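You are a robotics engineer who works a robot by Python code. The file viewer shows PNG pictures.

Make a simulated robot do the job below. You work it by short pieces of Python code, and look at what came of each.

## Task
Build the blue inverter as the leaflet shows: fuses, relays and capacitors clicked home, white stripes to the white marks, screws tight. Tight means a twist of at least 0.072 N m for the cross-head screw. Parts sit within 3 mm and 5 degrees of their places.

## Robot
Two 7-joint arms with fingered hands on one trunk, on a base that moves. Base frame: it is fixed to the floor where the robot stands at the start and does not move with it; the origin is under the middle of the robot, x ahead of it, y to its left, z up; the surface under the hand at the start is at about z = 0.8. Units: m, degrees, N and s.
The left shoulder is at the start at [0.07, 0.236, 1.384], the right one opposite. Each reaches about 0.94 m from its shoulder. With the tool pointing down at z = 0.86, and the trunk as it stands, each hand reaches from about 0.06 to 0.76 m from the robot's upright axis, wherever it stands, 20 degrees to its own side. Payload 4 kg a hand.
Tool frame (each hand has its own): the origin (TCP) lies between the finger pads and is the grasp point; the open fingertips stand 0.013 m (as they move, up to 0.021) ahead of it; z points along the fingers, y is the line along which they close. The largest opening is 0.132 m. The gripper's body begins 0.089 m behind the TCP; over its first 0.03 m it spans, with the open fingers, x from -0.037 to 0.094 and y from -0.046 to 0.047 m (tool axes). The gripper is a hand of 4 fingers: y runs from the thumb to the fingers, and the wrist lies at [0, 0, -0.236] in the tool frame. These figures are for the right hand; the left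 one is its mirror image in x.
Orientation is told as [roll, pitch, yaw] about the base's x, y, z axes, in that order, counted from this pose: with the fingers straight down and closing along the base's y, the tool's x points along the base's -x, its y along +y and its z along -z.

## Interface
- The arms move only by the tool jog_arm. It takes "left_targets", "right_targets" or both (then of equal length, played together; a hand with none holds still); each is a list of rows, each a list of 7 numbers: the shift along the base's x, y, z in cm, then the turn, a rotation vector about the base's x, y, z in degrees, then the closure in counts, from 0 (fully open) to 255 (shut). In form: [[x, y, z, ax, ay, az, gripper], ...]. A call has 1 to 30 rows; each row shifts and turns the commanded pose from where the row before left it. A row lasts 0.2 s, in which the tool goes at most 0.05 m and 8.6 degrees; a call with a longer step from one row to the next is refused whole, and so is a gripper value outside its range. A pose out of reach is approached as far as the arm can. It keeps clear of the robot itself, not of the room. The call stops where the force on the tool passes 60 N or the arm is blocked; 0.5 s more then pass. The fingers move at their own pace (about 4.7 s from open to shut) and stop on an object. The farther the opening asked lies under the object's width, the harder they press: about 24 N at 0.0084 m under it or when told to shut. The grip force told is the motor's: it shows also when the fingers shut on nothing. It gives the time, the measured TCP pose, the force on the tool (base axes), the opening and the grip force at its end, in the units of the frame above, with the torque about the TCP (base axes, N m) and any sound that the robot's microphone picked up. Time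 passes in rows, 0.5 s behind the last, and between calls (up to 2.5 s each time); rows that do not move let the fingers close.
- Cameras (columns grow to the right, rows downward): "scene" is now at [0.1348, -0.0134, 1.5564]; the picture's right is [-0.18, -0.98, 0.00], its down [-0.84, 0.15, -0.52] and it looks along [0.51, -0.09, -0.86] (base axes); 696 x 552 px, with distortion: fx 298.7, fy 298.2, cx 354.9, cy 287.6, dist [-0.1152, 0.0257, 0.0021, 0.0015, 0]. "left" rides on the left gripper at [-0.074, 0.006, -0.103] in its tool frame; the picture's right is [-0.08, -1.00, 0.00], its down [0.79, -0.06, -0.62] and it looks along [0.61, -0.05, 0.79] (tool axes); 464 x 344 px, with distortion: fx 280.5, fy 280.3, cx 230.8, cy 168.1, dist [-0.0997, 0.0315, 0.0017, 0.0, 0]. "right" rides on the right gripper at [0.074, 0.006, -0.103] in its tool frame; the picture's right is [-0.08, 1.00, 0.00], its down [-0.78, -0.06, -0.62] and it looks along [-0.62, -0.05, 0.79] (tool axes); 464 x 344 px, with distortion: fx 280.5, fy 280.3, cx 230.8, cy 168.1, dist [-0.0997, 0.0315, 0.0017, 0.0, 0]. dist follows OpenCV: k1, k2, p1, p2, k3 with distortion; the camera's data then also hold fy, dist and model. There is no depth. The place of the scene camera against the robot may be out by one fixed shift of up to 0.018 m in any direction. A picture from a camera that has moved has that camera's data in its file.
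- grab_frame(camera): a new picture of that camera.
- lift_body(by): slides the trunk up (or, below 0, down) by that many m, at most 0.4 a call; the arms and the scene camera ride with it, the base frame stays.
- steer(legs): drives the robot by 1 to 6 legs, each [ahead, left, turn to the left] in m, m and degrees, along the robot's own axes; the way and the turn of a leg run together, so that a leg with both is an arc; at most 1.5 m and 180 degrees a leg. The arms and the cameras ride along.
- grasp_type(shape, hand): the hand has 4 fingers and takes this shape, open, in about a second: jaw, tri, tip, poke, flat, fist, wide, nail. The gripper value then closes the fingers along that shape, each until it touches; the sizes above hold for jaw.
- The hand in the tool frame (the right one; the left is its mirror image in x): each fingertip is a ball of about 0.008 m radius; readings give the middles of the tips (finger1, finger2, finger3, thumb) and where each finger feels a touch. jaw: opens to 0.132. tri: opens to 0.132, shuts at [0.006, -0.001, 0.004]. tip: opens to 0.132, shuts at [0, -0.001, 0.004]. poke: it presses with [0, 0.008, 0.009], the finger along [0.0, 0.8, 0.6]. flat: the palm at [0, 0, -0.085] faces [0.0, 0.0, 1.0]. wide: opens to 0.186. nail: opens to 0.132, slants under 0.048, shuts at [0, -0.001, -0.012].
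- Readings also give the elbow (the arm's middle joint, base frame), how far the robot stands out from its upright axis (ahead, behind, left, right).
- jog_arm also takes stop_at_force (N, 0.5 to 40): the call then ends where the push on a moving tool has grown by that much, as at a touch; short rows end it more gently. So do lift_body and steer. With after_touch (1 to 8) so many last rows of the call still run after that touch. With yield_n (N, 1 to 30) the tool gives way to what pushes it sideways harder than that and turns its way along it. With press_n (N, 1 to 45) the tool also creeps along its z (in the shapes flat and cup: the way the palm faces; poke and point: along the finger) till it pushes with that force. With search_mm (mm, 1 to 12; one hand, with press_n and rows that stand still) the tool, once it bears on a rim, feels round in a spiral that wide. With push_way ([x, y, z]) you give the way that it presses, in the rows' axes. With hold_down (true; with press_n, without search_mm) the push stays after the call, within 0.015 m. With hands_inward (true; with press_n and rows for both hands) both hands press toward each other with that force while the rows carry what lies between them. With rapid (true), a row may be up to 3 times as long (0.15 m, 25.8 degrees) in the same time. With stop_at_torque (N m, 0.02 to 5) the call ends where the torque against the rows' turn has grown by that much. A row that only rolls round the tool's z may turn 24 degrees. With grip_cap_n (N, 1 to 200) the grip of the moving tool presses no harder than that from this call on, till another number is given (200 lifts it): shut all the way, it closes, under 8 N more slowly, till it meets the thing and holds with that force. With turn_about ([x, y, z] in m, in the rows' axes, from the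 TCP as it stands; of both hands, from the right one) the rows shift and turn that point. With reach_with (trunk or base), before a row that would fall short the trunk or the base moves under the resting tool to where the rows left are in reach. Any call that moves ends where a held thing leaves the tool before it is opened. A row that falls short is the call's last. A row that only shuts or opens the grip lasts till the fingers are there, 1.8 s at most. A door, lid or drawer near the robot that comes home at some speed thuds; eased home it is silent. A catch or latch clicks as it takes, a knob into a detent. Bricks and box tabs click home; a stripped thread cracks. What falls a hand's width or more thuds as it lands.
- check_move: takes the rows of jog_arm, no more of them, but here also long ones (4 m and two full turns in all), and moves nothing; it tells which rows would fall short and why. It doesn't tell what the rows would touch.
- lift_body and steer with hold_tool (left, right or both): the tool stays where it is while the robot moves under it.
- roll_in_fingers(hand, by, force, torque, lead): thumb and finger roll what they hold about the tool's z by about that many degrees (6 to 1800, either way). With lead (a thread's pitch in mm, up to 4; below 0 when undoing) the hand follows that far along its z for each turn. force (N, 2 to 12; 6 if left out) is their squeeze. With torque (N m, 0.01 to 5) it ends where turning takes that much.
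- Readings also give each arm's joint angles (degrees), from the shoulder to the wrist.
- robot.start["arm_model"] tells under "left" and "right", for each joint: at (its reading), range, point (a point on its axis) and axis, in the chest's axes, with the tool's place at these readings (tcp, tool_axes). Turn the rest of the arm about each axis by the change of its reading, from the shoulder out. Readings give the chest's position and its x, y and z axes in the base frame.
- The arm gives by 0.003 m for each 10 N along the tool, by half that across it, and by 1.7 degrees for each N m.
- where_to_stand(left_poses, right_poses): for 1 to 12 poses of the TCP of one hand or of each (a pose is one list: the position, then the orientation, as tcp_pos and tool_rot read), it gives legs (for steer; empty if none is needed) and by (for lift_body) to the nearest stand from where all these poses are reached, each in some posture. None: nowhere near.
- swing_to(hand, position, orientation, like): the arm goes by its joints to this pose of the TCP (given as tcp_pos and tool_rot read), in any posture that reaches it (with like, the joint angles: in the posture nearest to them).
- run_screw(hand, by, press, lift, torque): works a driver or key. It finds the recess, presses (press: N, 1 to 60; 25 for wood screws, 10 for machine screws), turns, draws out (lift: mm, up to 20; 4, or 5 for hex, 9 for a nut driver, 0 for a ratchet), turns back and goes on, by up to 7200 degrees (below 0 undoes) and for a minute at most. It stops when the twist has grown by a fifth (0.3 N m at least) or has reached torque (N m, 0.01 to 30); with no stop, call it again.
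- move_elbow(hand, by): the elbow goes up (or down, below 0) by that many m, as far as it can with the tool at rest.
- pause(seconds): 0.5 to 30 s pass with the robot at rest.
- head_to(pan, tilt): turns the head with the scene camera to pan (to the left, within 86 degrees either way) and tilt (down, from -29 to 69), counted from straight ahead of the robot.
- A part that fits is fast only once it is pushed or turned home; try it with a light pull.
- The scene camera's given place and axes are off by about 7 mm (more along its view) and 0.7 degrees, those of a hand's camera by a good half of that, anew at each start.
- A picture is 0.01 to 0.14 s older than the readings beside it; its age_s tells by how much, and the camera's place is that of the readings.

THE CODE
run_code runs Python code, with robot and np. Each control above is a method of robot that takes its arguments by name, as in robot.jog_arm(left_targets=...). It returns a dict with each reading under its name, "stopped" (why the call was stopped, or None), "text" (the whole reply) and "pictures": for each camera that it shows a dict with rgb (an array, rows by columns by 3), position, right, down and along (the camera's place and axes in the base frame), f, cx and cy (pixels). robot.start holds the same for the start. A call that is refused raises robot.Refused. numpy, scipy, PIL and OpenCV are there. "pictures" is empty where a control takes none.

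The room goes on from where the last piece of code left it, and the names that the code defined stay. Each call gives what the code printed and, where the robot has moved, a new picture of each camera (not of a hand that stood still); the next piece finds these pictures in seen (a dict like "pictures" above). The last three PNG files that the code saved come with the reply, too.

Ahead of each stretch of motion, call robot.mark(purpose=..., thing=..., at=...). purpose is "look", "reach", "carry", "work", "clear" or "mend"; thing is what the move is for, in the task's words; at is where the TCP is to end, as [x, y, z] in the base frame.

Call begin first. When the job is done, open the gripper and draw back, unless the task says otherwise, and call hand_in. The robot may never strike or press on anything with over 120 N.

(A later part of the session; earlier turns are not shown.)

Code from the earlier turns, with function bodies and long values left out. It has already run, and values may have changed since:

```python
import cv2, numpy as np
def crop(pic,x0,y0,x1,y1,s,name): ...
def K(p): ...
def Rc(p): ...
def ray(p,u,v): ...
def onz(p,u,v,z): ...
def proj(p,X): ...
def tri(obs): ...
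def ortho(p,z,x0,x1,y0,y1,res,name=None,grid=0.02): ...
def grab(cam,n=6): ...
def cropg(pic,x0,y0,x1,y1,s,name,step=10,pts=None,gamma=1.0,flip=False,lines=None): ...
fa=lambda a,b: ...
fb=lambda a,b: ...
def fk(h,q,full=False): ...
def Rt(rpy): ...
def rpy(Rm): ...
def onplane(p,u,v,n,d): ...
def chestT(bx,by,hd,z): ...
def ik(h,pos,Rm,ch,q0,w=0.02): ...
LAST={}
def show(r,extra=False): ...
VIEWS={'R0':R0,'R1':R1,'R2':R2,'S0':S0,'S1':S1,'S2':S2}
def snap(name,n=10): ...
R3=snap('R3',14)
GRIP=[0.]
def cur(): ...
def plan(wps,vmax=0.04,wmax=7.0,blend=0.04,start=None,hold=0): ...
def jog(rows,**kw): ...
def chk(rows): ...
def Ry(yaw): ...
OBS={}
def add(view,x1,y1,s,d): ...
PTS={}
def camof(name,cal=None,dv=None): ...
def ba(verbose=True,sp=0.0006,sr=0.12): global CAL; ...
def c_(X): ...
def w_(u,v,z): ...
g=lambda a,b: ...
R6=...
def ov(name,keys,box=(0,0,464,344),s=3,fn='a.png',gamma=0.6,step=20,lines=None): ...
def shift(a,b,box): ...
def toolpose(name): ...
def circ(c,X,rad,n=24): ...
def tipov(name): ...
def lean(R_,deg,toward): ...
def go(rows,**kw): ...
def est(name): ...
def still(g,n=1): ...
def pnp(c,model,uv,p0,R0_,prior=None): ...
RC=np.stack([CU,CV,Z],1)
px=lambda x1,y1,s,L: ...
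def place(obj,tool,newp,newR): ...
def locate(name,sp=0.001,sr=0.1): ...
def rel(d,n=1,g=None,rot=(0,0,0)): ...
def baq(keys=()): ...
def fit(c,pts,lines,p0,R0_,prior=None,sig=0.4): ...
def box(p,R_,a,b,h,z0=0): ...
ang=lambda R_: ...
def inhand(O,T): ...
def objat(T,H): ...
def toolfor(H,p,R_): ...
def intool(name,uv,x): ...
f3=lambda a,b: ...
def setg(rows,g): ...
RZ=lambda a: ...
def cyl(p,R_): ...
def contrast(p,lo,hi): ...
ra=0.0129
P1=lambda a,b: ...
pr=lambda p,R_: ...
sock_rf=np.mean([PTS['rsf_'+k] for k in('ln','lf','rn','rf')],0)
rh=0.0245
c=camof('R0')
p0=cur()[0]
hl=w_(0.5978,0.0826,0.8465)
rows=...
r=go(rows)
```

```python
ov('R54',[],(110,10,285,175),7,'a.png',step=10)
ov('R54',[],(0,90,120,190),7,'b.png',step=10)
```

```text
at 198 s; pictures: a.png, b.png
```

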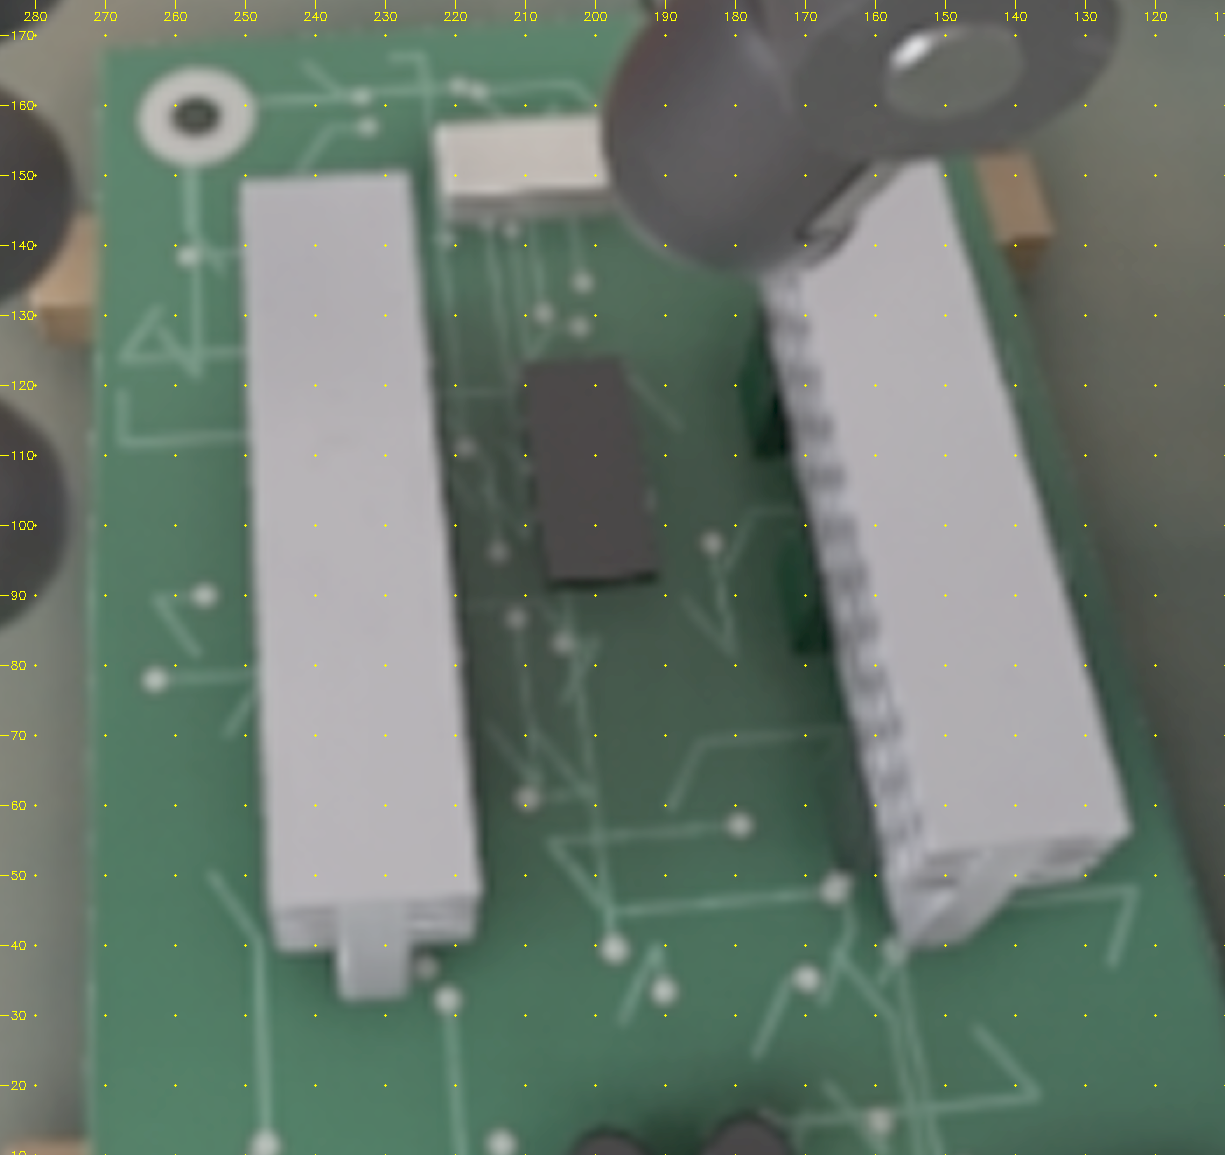

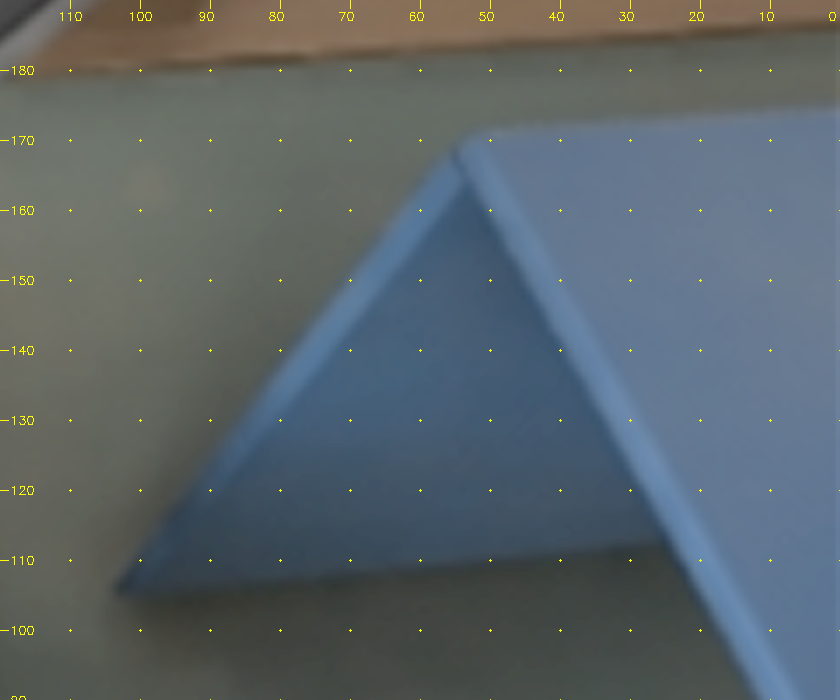

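```python
add('R54',285,175,7,{'bh_fl':(196,116),'b_fl':(103,50),'hl_fl':(240,181),'hl_fr':(408,171),'hl_nl':(270,908),'hl_nr':(483,892),'hr_nl':(917,851),'hr_nr':(1133,829)})
baq(['b','h'])
ov('R54',[k for k in PTS if k.startswith(('bh','b_','hl','hr'))],s=3,fn='a.png')
```

```text
(wps, vmax=0.04, wmax=7.0, blend=0.04, start=None, hold=0)
CAL mm [-3.0614 -0.5383 -0.9402] +- [0.314  1.3386 1.6925] deg [-0.3712  0.1539  0.0531] +- [0.0692 0.0693 0.0709]
blk_fl [ 0.8097 -0.0547  0.8121] [ 0.7656 -0.2691  0.8121]
blk_fr [ 0.8296 -0.1271  0.8125] [ 0.7655 -0.3442  0.8125]
blk_nl [ 0.7325 -0.0755  0.8123] [ 0.6857 -0.2685  0.8123]
blk_nr [ 0.7521 -0.1483  0.8125] [ 0.6851 -0.3439  0.8125]
bh_fr [0.6369 0.1935 0.8121] [0.6655 0.0162 0.8121]
b_fl [0.6239 0.2857 0.8123] [0.6776 0.1086 0.8123]
b_fr [0.6521 0.1847 0.8118] [0.6778 0.0037 0.8118]
bh_fl [0.6157 0.2715 0.8124] [0.6659 0.0971 0.8124]
hl_fl [0.5847 0.2567 0.8467] [0.6321 0.0911 0.8467]
hl_fr [0.5896 0.2407 0.8457] [0.6325 0.0744 0.8457]
hr_fl [0.5988 0.2067 0.8471] [0.6322 0.0392 0.8471]
hr_fr [0.6032 0.19   0.8457] [0.632  0.0219 0.8457]
hl_nl [0.5186 0.2385 0.8467] [0.5635 0.0912 0.8467]
hl_nr [0.5232 0.2226 0.8458] [0.5637 0.0747 0.8458]
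hr_nl [0.5324 0.1892 0.8457] [0.5636 0.04   0.8457]
at 198 s; pictures: a.png
```

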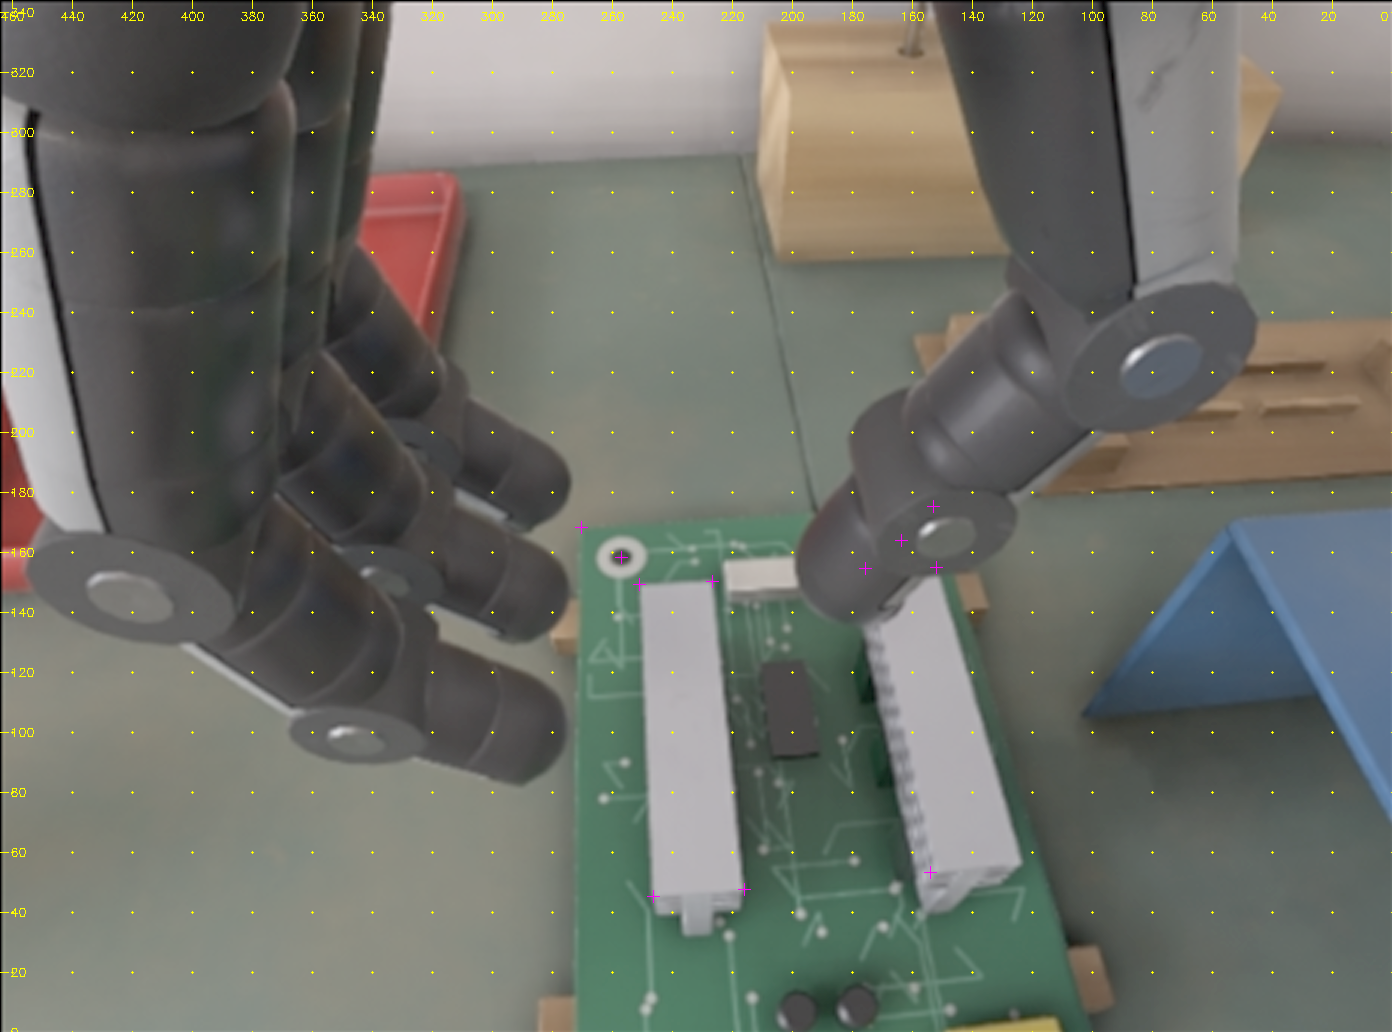

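```python
p,R_=toolpose('R54'); print(c_(p),ang(R_@Ry(15.5).T@RC), VIEWS['R54']['tcp'], c_(VIEWS['R54']['tcp']))
hl=np.mean([PTS[k] for k in('hl_fl','hl_fr','hl_nl','hl_nr')],0); print(c_(hl))
print(LAST['right_fingertips'])
for k in PTS:
    if k.startswith(('so','bh','lid')): print(k,c_(PTS[k]))
print([ (v,k) for v,k in OBS if k.startswith(('bh_nl','so_'))])
```

```text
[0.5978 0.0824 0.9011] [ 0.04 -0.08 -0.12] [0.5542 0.2384 0.9007] [0.5978 0.0816 0.9007]
[0.5979 0.0828 0.8462]
[[0.0231, 0.0254, 0.0046], [0.0001, 0.0247, 0.0052], [-0.0229, 0.0261, 0.0043], [0.0002, -0.0269, 0.0042]]
lid_fr [ 0.6099 -0.2807  0.8839]
so_fl [ 0.5592 -0.4859  0.8249]
so_nl [ 0.4237 -0.4861  0.8233]
bh_fr [0.6655 0.0162 0.8121]
lid_flb [ 0.6128 -0.024   0.8018]
bh_fl [0.6659 0.0971 0.8124]
[('R0', 'so_nl'), ('R0', 'so_fl'), ('R0', 'so_fr'), ('R2', 'so_fl'), ('R4', 'so_nl'), ('R4', 'so_fl'), ('R35', 'so_fl'), ('R45', 'so_nl'), ('R45', 'so_fl'), ('R6', 'bh_nl')]
at 198 s; pictures: none, as the robot has not moved
```

```python
tgt=w_(0.5979,0.0830,0.8415)
robot.mark(purpose='reach',thing='circuit board',at=[float(x) for x in tgt])
rows=plan([(tgt,R_,201)],start=(p,R_),vmax=0.02)
rows=setg(rows,201)
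r=go(rows)
snap('R55',8); cropg(VIEWS['R55'],0,0,464,344,3,'a.png',20,gamma=0.7,flip=True)
print(LAST['right_fingertips'])
```

```text
t 199.8 stop None | tcp [0.5543, 0.2372, 0.8405] [-0.1, 0.0, 15.3] F [-0.4, 0.2, 0.4] T [0.01, -0.01, -0.01] open 0.0281 gf 0.1
   q [-56.8, 137.4, 28.0, 124.1, -46.0, 0.8, 98.1] elbow [0.6001, 0.0359, 1.3496] v -0.118 chest [0.0592, 0.1466, 1.2284]
   >> right joints allow a turn about the tool's z of: [70.0, -270.0]
   >> stops so far: 1
[[0.0226, 0.0229, 0.0047], [-0.0001, 0.0218, 0.0063], [-0.0225, 0.0226, 0.0045], [-0.0002, -0.0244, 0.0028]]
at 200 s; pictures: scene, right, a.png
```

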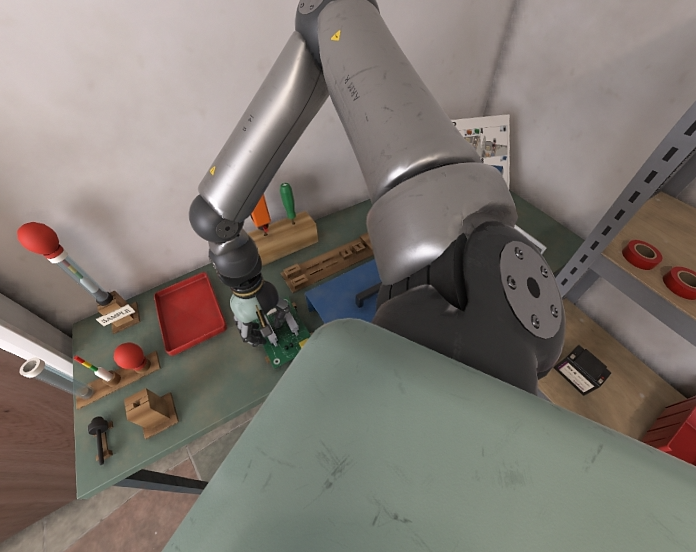

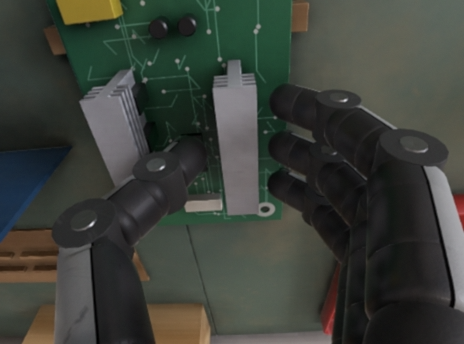

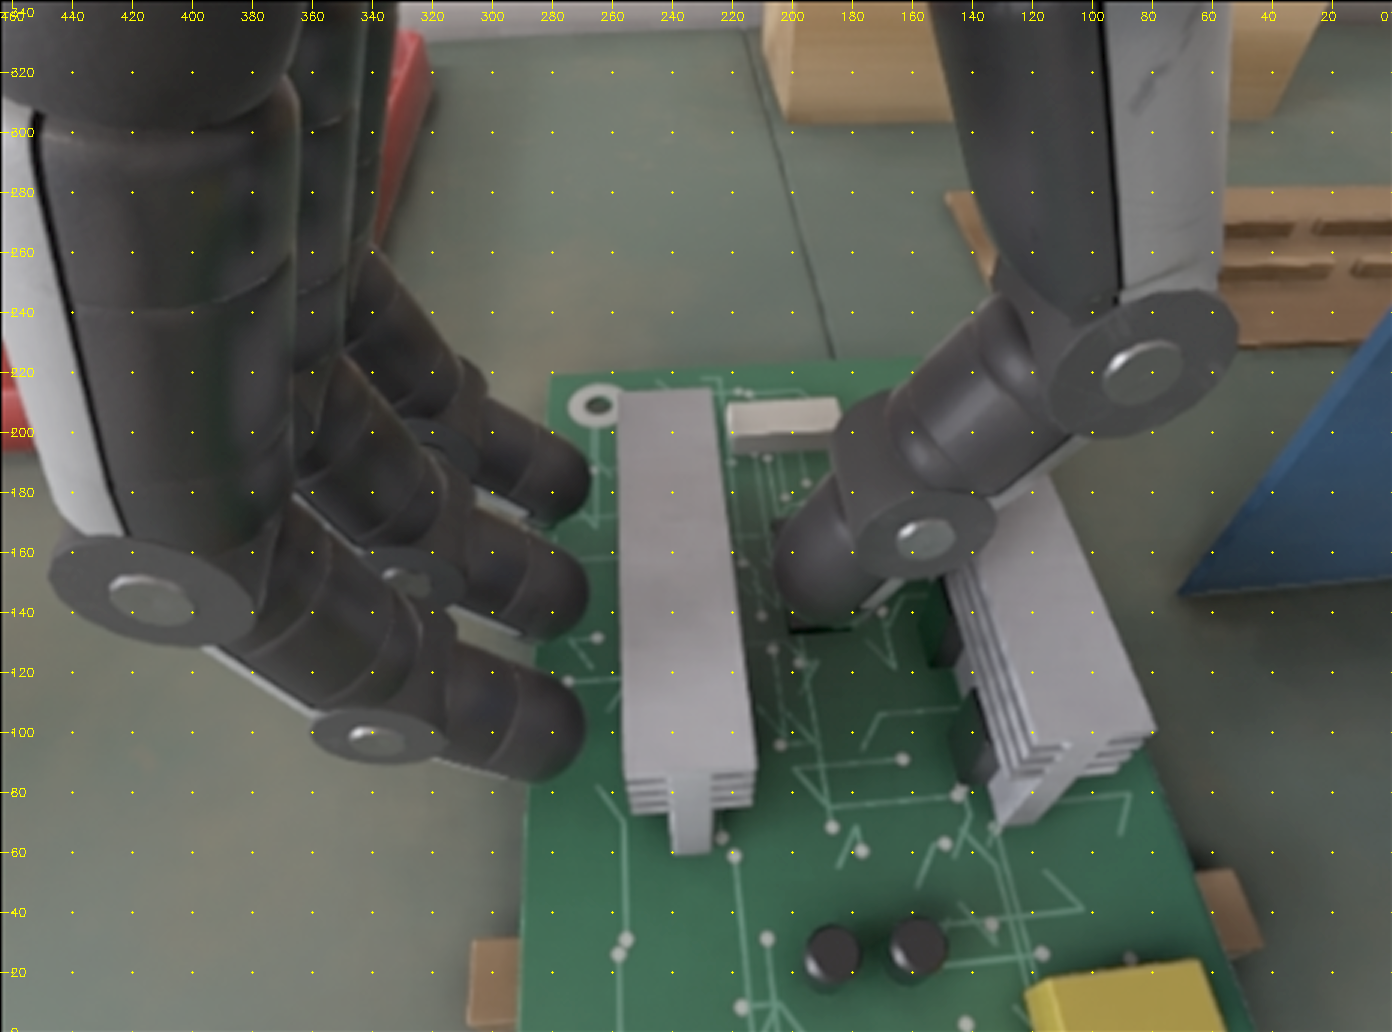

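```python
cropg(VIEWS['R55'],70,0,300,120,6,'a.png',10,gamma=0.7,flip=True)
cropg(VIEWS['R55'],170,110,300,235,8,'b.png',10,gamma=0.7,flip=True)
cropg(VIEWS['R54'],100,0,285,175,6,'c.png',10,gamma=0.7,flip=True);
```

```text
at 200 s; pictures: a.png, b.png, c.png
```

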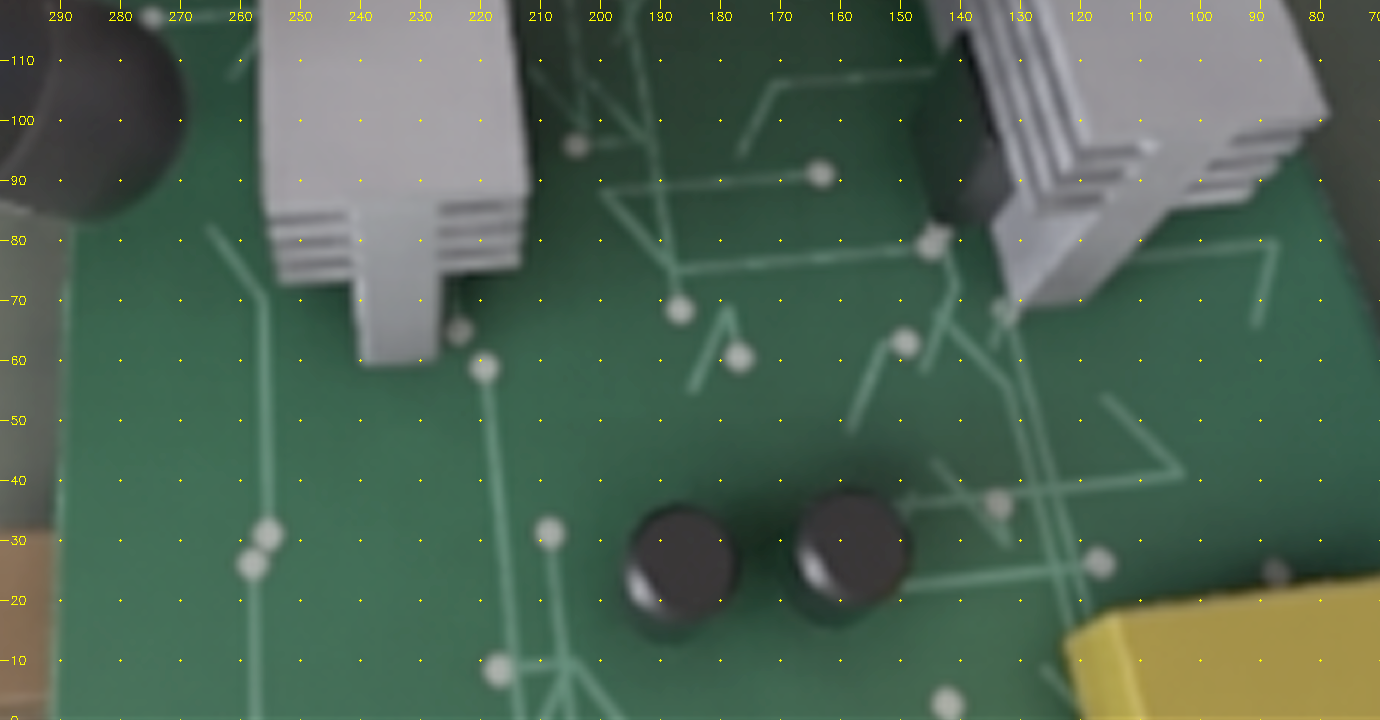

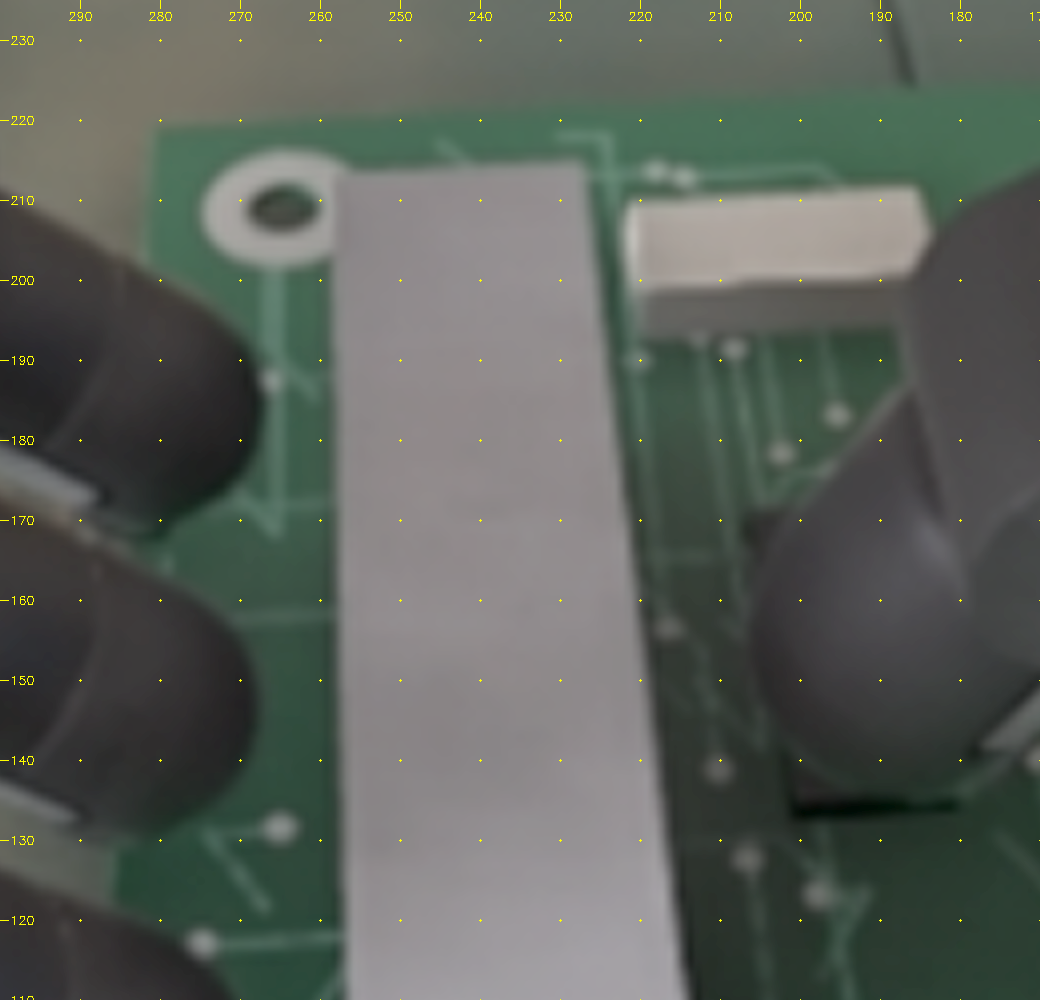

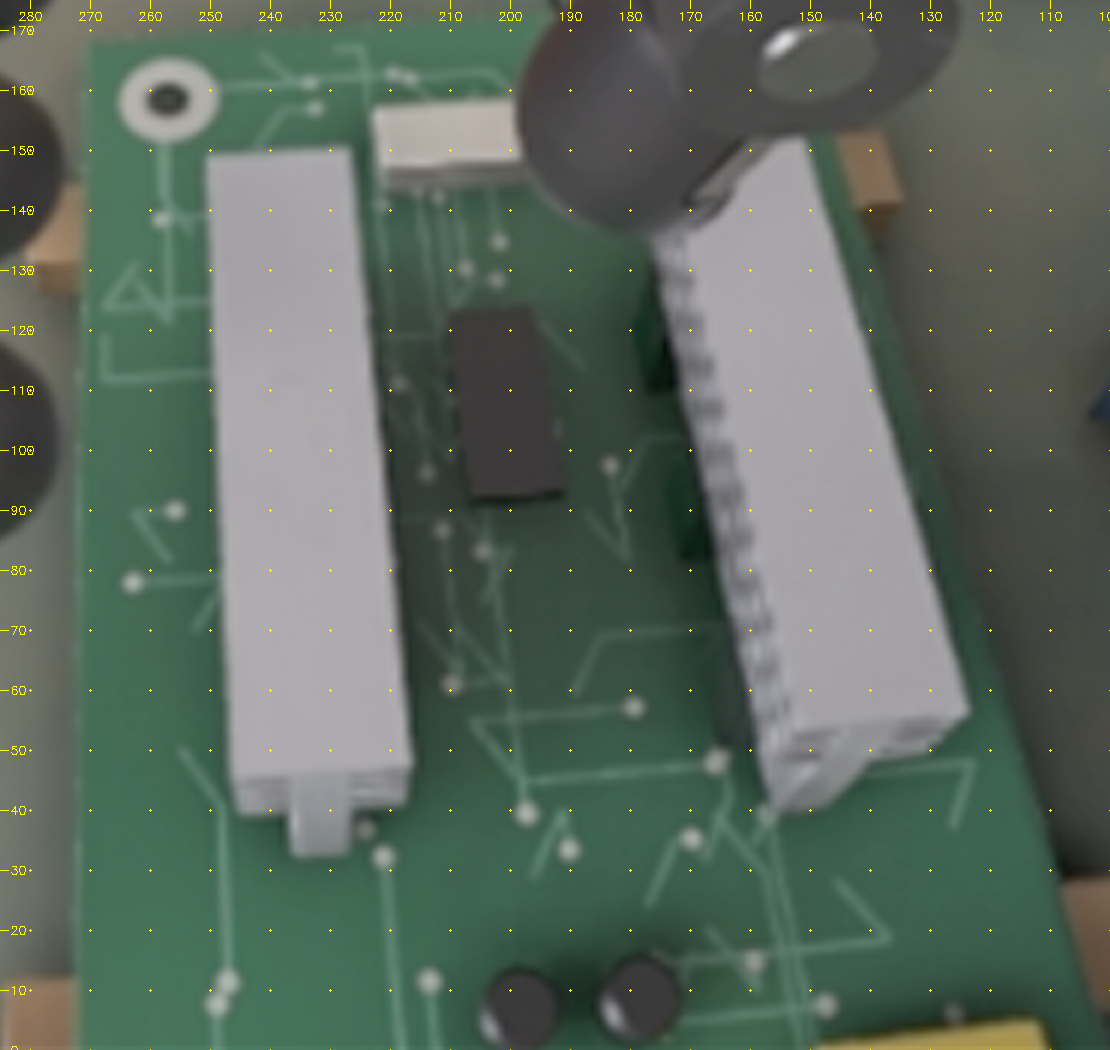

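```python
add('R55',300,120,6,{'bd1':(268,534),'bd2':(253,563),'bd3':(550,532),'bd4':(680,309),'bd5':(740,357),'bd6':(905,342),'bd7':(820,173),'bd8':(1099,562),'bd9':(484,367),'bd10':(577,144),'bd11':(499,669),'bd12':(947,703),'hl_nl':(263,203),'hl_nr':(531,186),'hr_nr':(1330,112)})
add('R55',300,235,8,{'bh_fl':(283,208),'b_fl':(156,127),'hl_fl':(333,174),'hl_fr':(586,161),'bd13':(280,827),'bd14':(203,943),'bd15':(837,414)})
add('R54',285,175,6,{'bd1':(228,982),'bd2':(217,1004),'bd3':(430,982),'bd4':(527,812),'bd5':(569,849),'bd6':(691,839),'bd7':(634,707),'bd8':(825,1005),'bd9':(384,856),'bd10':(452,683),'bd13':(175,510),'bd14':(133,582),'bd15':(496,279)})
baq(['bd','bh','h','b_'])
robot.mark(purpose='reach',thing='circuit board',at=[float(x) for x in tgt])
r=jog(still(255,1)+still(255,2),grip_cap_n=16)
snap('R56',8); cropg(VIEWS['R56'],0,0,464,344,3,'a.png',20,gamma=0.7,flip=True)
print(LAST['right_fingertips'])
```

```text
CAL mm [-3.1064 -0.5911 -0.9164] +- [0.3107 1.3376 1.6914] deg [-0.3717  0.1489  0.0711] +- [0.0678 0.0688 0.0693]
bh_fr [0.637  0.1936 0.812 ] [0.6656 0.0163 0.812 ]
b_fl [0.624  0.2859 0.8121] [0.6777 0.1087 0.8121]
b_fr [0.6522 0.1848 0.8117] [0.6779 0.0038 0.8117]
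bh_fl [0.6158 0.2718 0.8122] [0.666  0.0973 0.8122]
hl_fl [0.5848 0.2568 0.8465] [0.6322 0.0911 0.8465]
hl_fr [0.5897 0.2409 0.8457] [0.6326 0.0745 0.8457]
hr_fl [0.5988 0.2069 0.8471] [0.6323 0.0393 0.8471]
hr_fr [0.6033 0.1902 0.8456] [0.6321 0.022  0.8456]
hl_nl [0.5187 0.2387 0.8467] [0.5637 0.0914 0.8467]
hl_nr [0.5233 0.2229 0.8457] [0.5638 0.0749 0.8457]
hr_nl [0.5325 0.1894 0.8456] [0.5638 0.0402 0.8456]
bd1 [0.507  0.2383 0.8107] [0.5522 0.0942 0.8107]
bd10 [0.5424 0.2201 0.811 ] [0.5815 0.0671 0.811 ]
bd13 [0.5565 0.256  0.8118] [0.6047 0.0979 0.8118]
bd14 [0.5468 0.2586 0.8119] [0.596  0.1031 0.8119]
bd15 [0.5842 0.2224 0.831 ] [0.6224 0.0582 0.831 ]
bd2 [0.5046 0.2389 0.8112] [0.5501 0.0953 0.8112]
bd3 [0.5107 0.2177 0.8126] [0.5503 0.0734 0.8126]
bd4 [0.5299 0.2099 0.8105] [0.5668 0.0607 0.8105]
bd5 [0.5267 0.2049 0.8111] [0.5623 0.0567 0.8111]
bd6 [0.5299 0.1922 0.812 ] [0.5619 0.0436 0.812 ]
bd7 [0.5432 0.1996 0.8115] [0.5768 0.0471 0.8115]
bd8 [0.5157 0.1772 0.8115] [0.5443 0.0329 0.8115]
bd9 [0.5227 0.2246 0.8099] [0.5637 0.0768 0.8099]
hr_nr [0.5371 0.1725 0.8459] [0.5637 0.0227 0.8459]
t 201.6 stop None | tcp [0.5545, 0.2372, 0.8405] [0.0, 0.0, 15.3] F [0.5, -0.2, 0.5] T [0.02, 0.04, -0.02] open 0.0116 gf 15.7
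   q [-56.8, 137.3, 28.0, 124.0, -45.9, 0.9, 98.0] elbow [0.6001, 0.0359, 1.3496] v -0.118 chest [0.0592, 0.1466, 1.2284]
   >> right_mean force: [0.0, 0.2, 0.19]
   >> right_touch: [[0.0224, 0.0058, 0.0039], [0.0006, 0.0056, 0.0055], [-0.0236, 0.0059, 0.0048], [0.0002, -0.0098, 0.0022]]
   >> right joints allow a turn about the tool's z of: [70.0, -270.0]
   >> stops so far: 1
[[0.0235, 0.0119, 0.0041], [-0.0002, 0.0124, 0.0056], [-0.0239, 0.0121, 0.0049], [-0.0001, -0.0166, 0.003]]
at 202 s; pictures: scene, right, a.png
```

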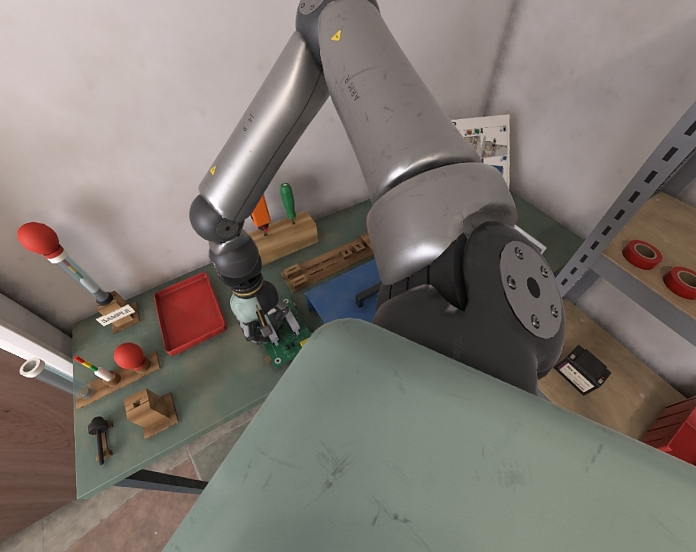

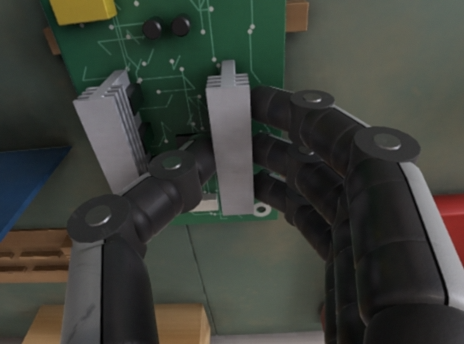

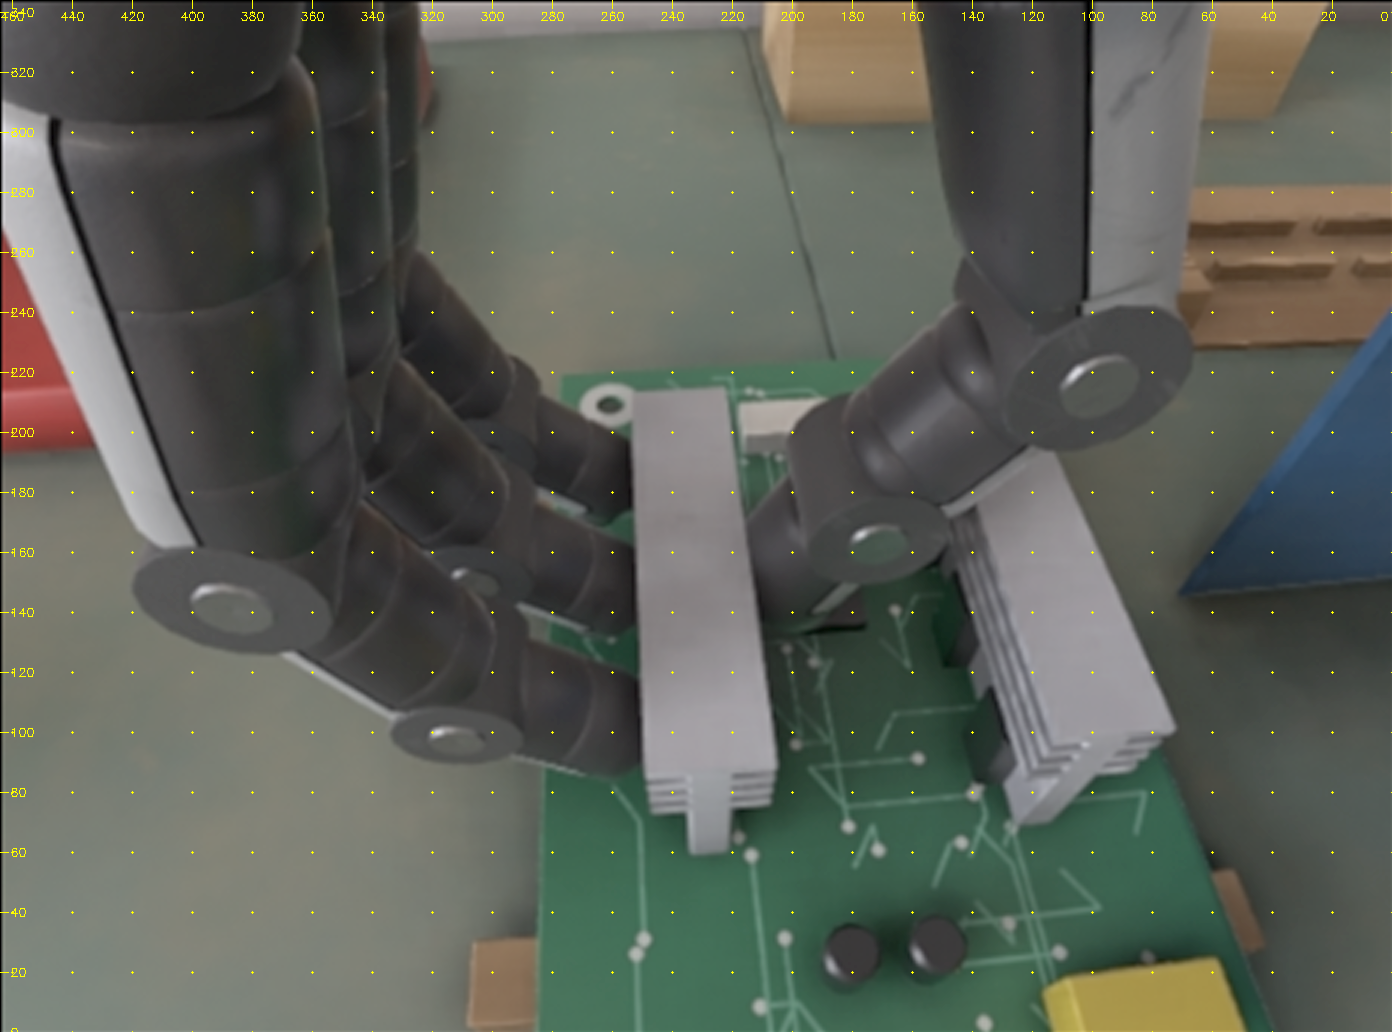

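```python
robot.mark(purpose='carry',thing='circuit board',at=[float(x) for x in w_(0.4914,-0.498,0.855)])
r=go(rel((0,0,.004))+rel((0,0,.016),2)+rel((0,0,.02),2))
snap('R57',8); cropg(VIEWS['R57'],0,0,464,344,3,'a.png',20,gamma=0.7,flip=True)
print(LAST['right_fingertips'])
```

```text
t 203.0 stop None | tcp [0.554, 0.2385, 0.8813] [0.1, -0.1, 15.3] F [-0.5, -0.5, -1.2] T [0.05, 0.02, 0.01] open 0.0115 gf 16.1
   q [-50.0, 136.0, 28.5, 126.9, -49.3, 5.1, 99.2] elbow [0.5894, 0.0157, 1.3772] v -0.134 chest [0.0591, 0.1465, 1.2284]
   >> right_touch: [[0.0229, 0.0065, 0.0043], [-0.0004, 0.006, 0.0047], [-0.0238, 0.0065, 0.0044], [0.0006, -0.0096, 0.0025]]
   >> right joints allow a turn about the tool's z of: [70.0, -270.0]
   >> stops so far: 1
[[0.0235, 0.0119, 0.0041], [-0.0002, 0.0124, 0.0056], [-0.0239, 0.0121, 0.0049], [-0.0001, -0.0166, 0.003]]
at 203 s; pictures: scene, right, a.png
```

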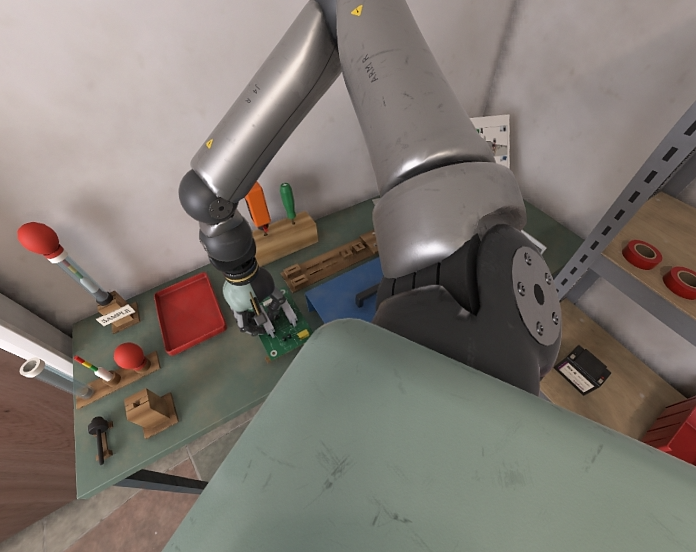

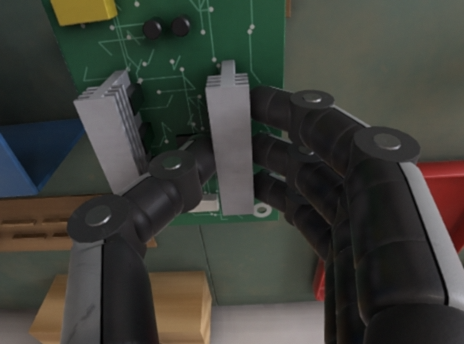

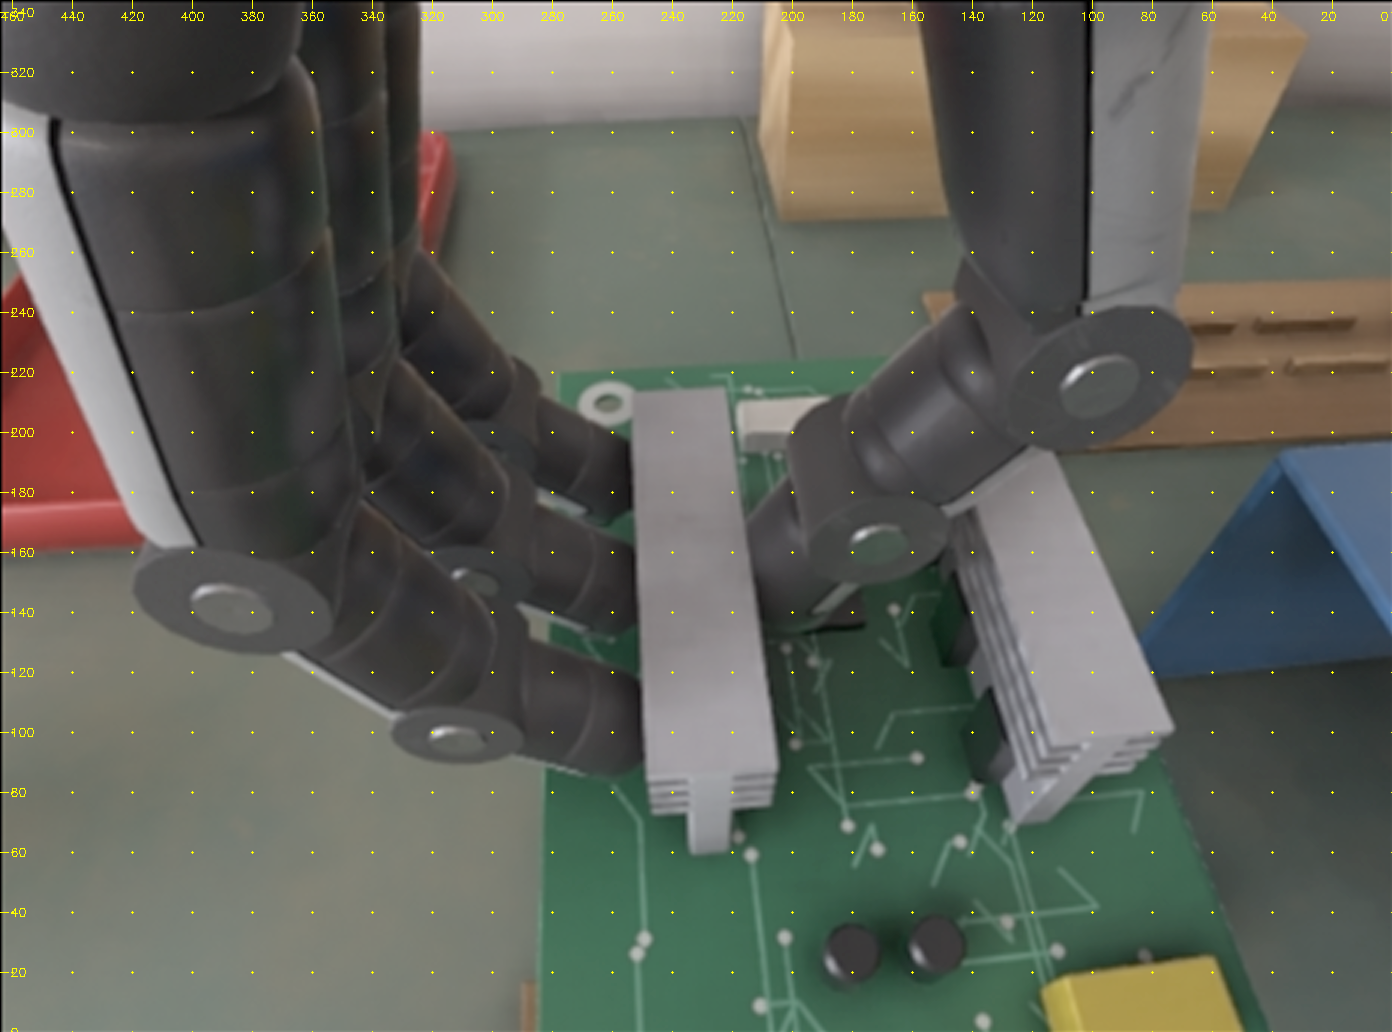

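```python
Rb=Ry(15.5)
rows=plan([(w_(0.597,0.075,0.975),None,None),(w_(0.50,-0.42,0.975),Rb,None),(w_(0.4914,-0.4975,0.945),Rb,None)],vmax=0.035,blend=0.04)
chk(rows)
r=go(rows)
if not r['stopped']:
    snap('R58',10); ov('R58',[k for k in PTS if not k.startswith(('b','h')) and c_(PTS[k])[1]<-0.3],s=3,fn='a.png')
```

```text
22 rows: every row is in reach
right fingertips at the last pose, as now bent (base frame): [[0.581, -0.343, 0.94], [0.603, -0.337, 0.94], [0.625, -0.331, 0.94], [0.611, -0.364, 0.942]]
t 208.5 stop None | tcp [0.6059, -0.349, 0.9448] [-0.1, -0.1, 15.3] F [-0.2, -0.2, -1.9] T [0.05, 0.01, -0.03] open 0.0105 gf 16.0
   q [40.1, 135.4, -89.4, 96.7, -47.6, 28.4, 2.5] elbow [0.3595, -0.263, 1.401] v -0.346 chest [0.0594, 0.1437, 1.2284]
   >> right_touch: [[0.0235, 0.0061, 0.0067], [-0.0005, 0.0059, 0.005], [-0.0232, 0.0063, 0.0053], [-0.0004, -0.0097, 0.0035]]
   >> right joints allow a turn about the tool's z of: [180.0, -230.0]
   >> stops so far: 1
at 209 s; pictures: scene, right, a.png
```

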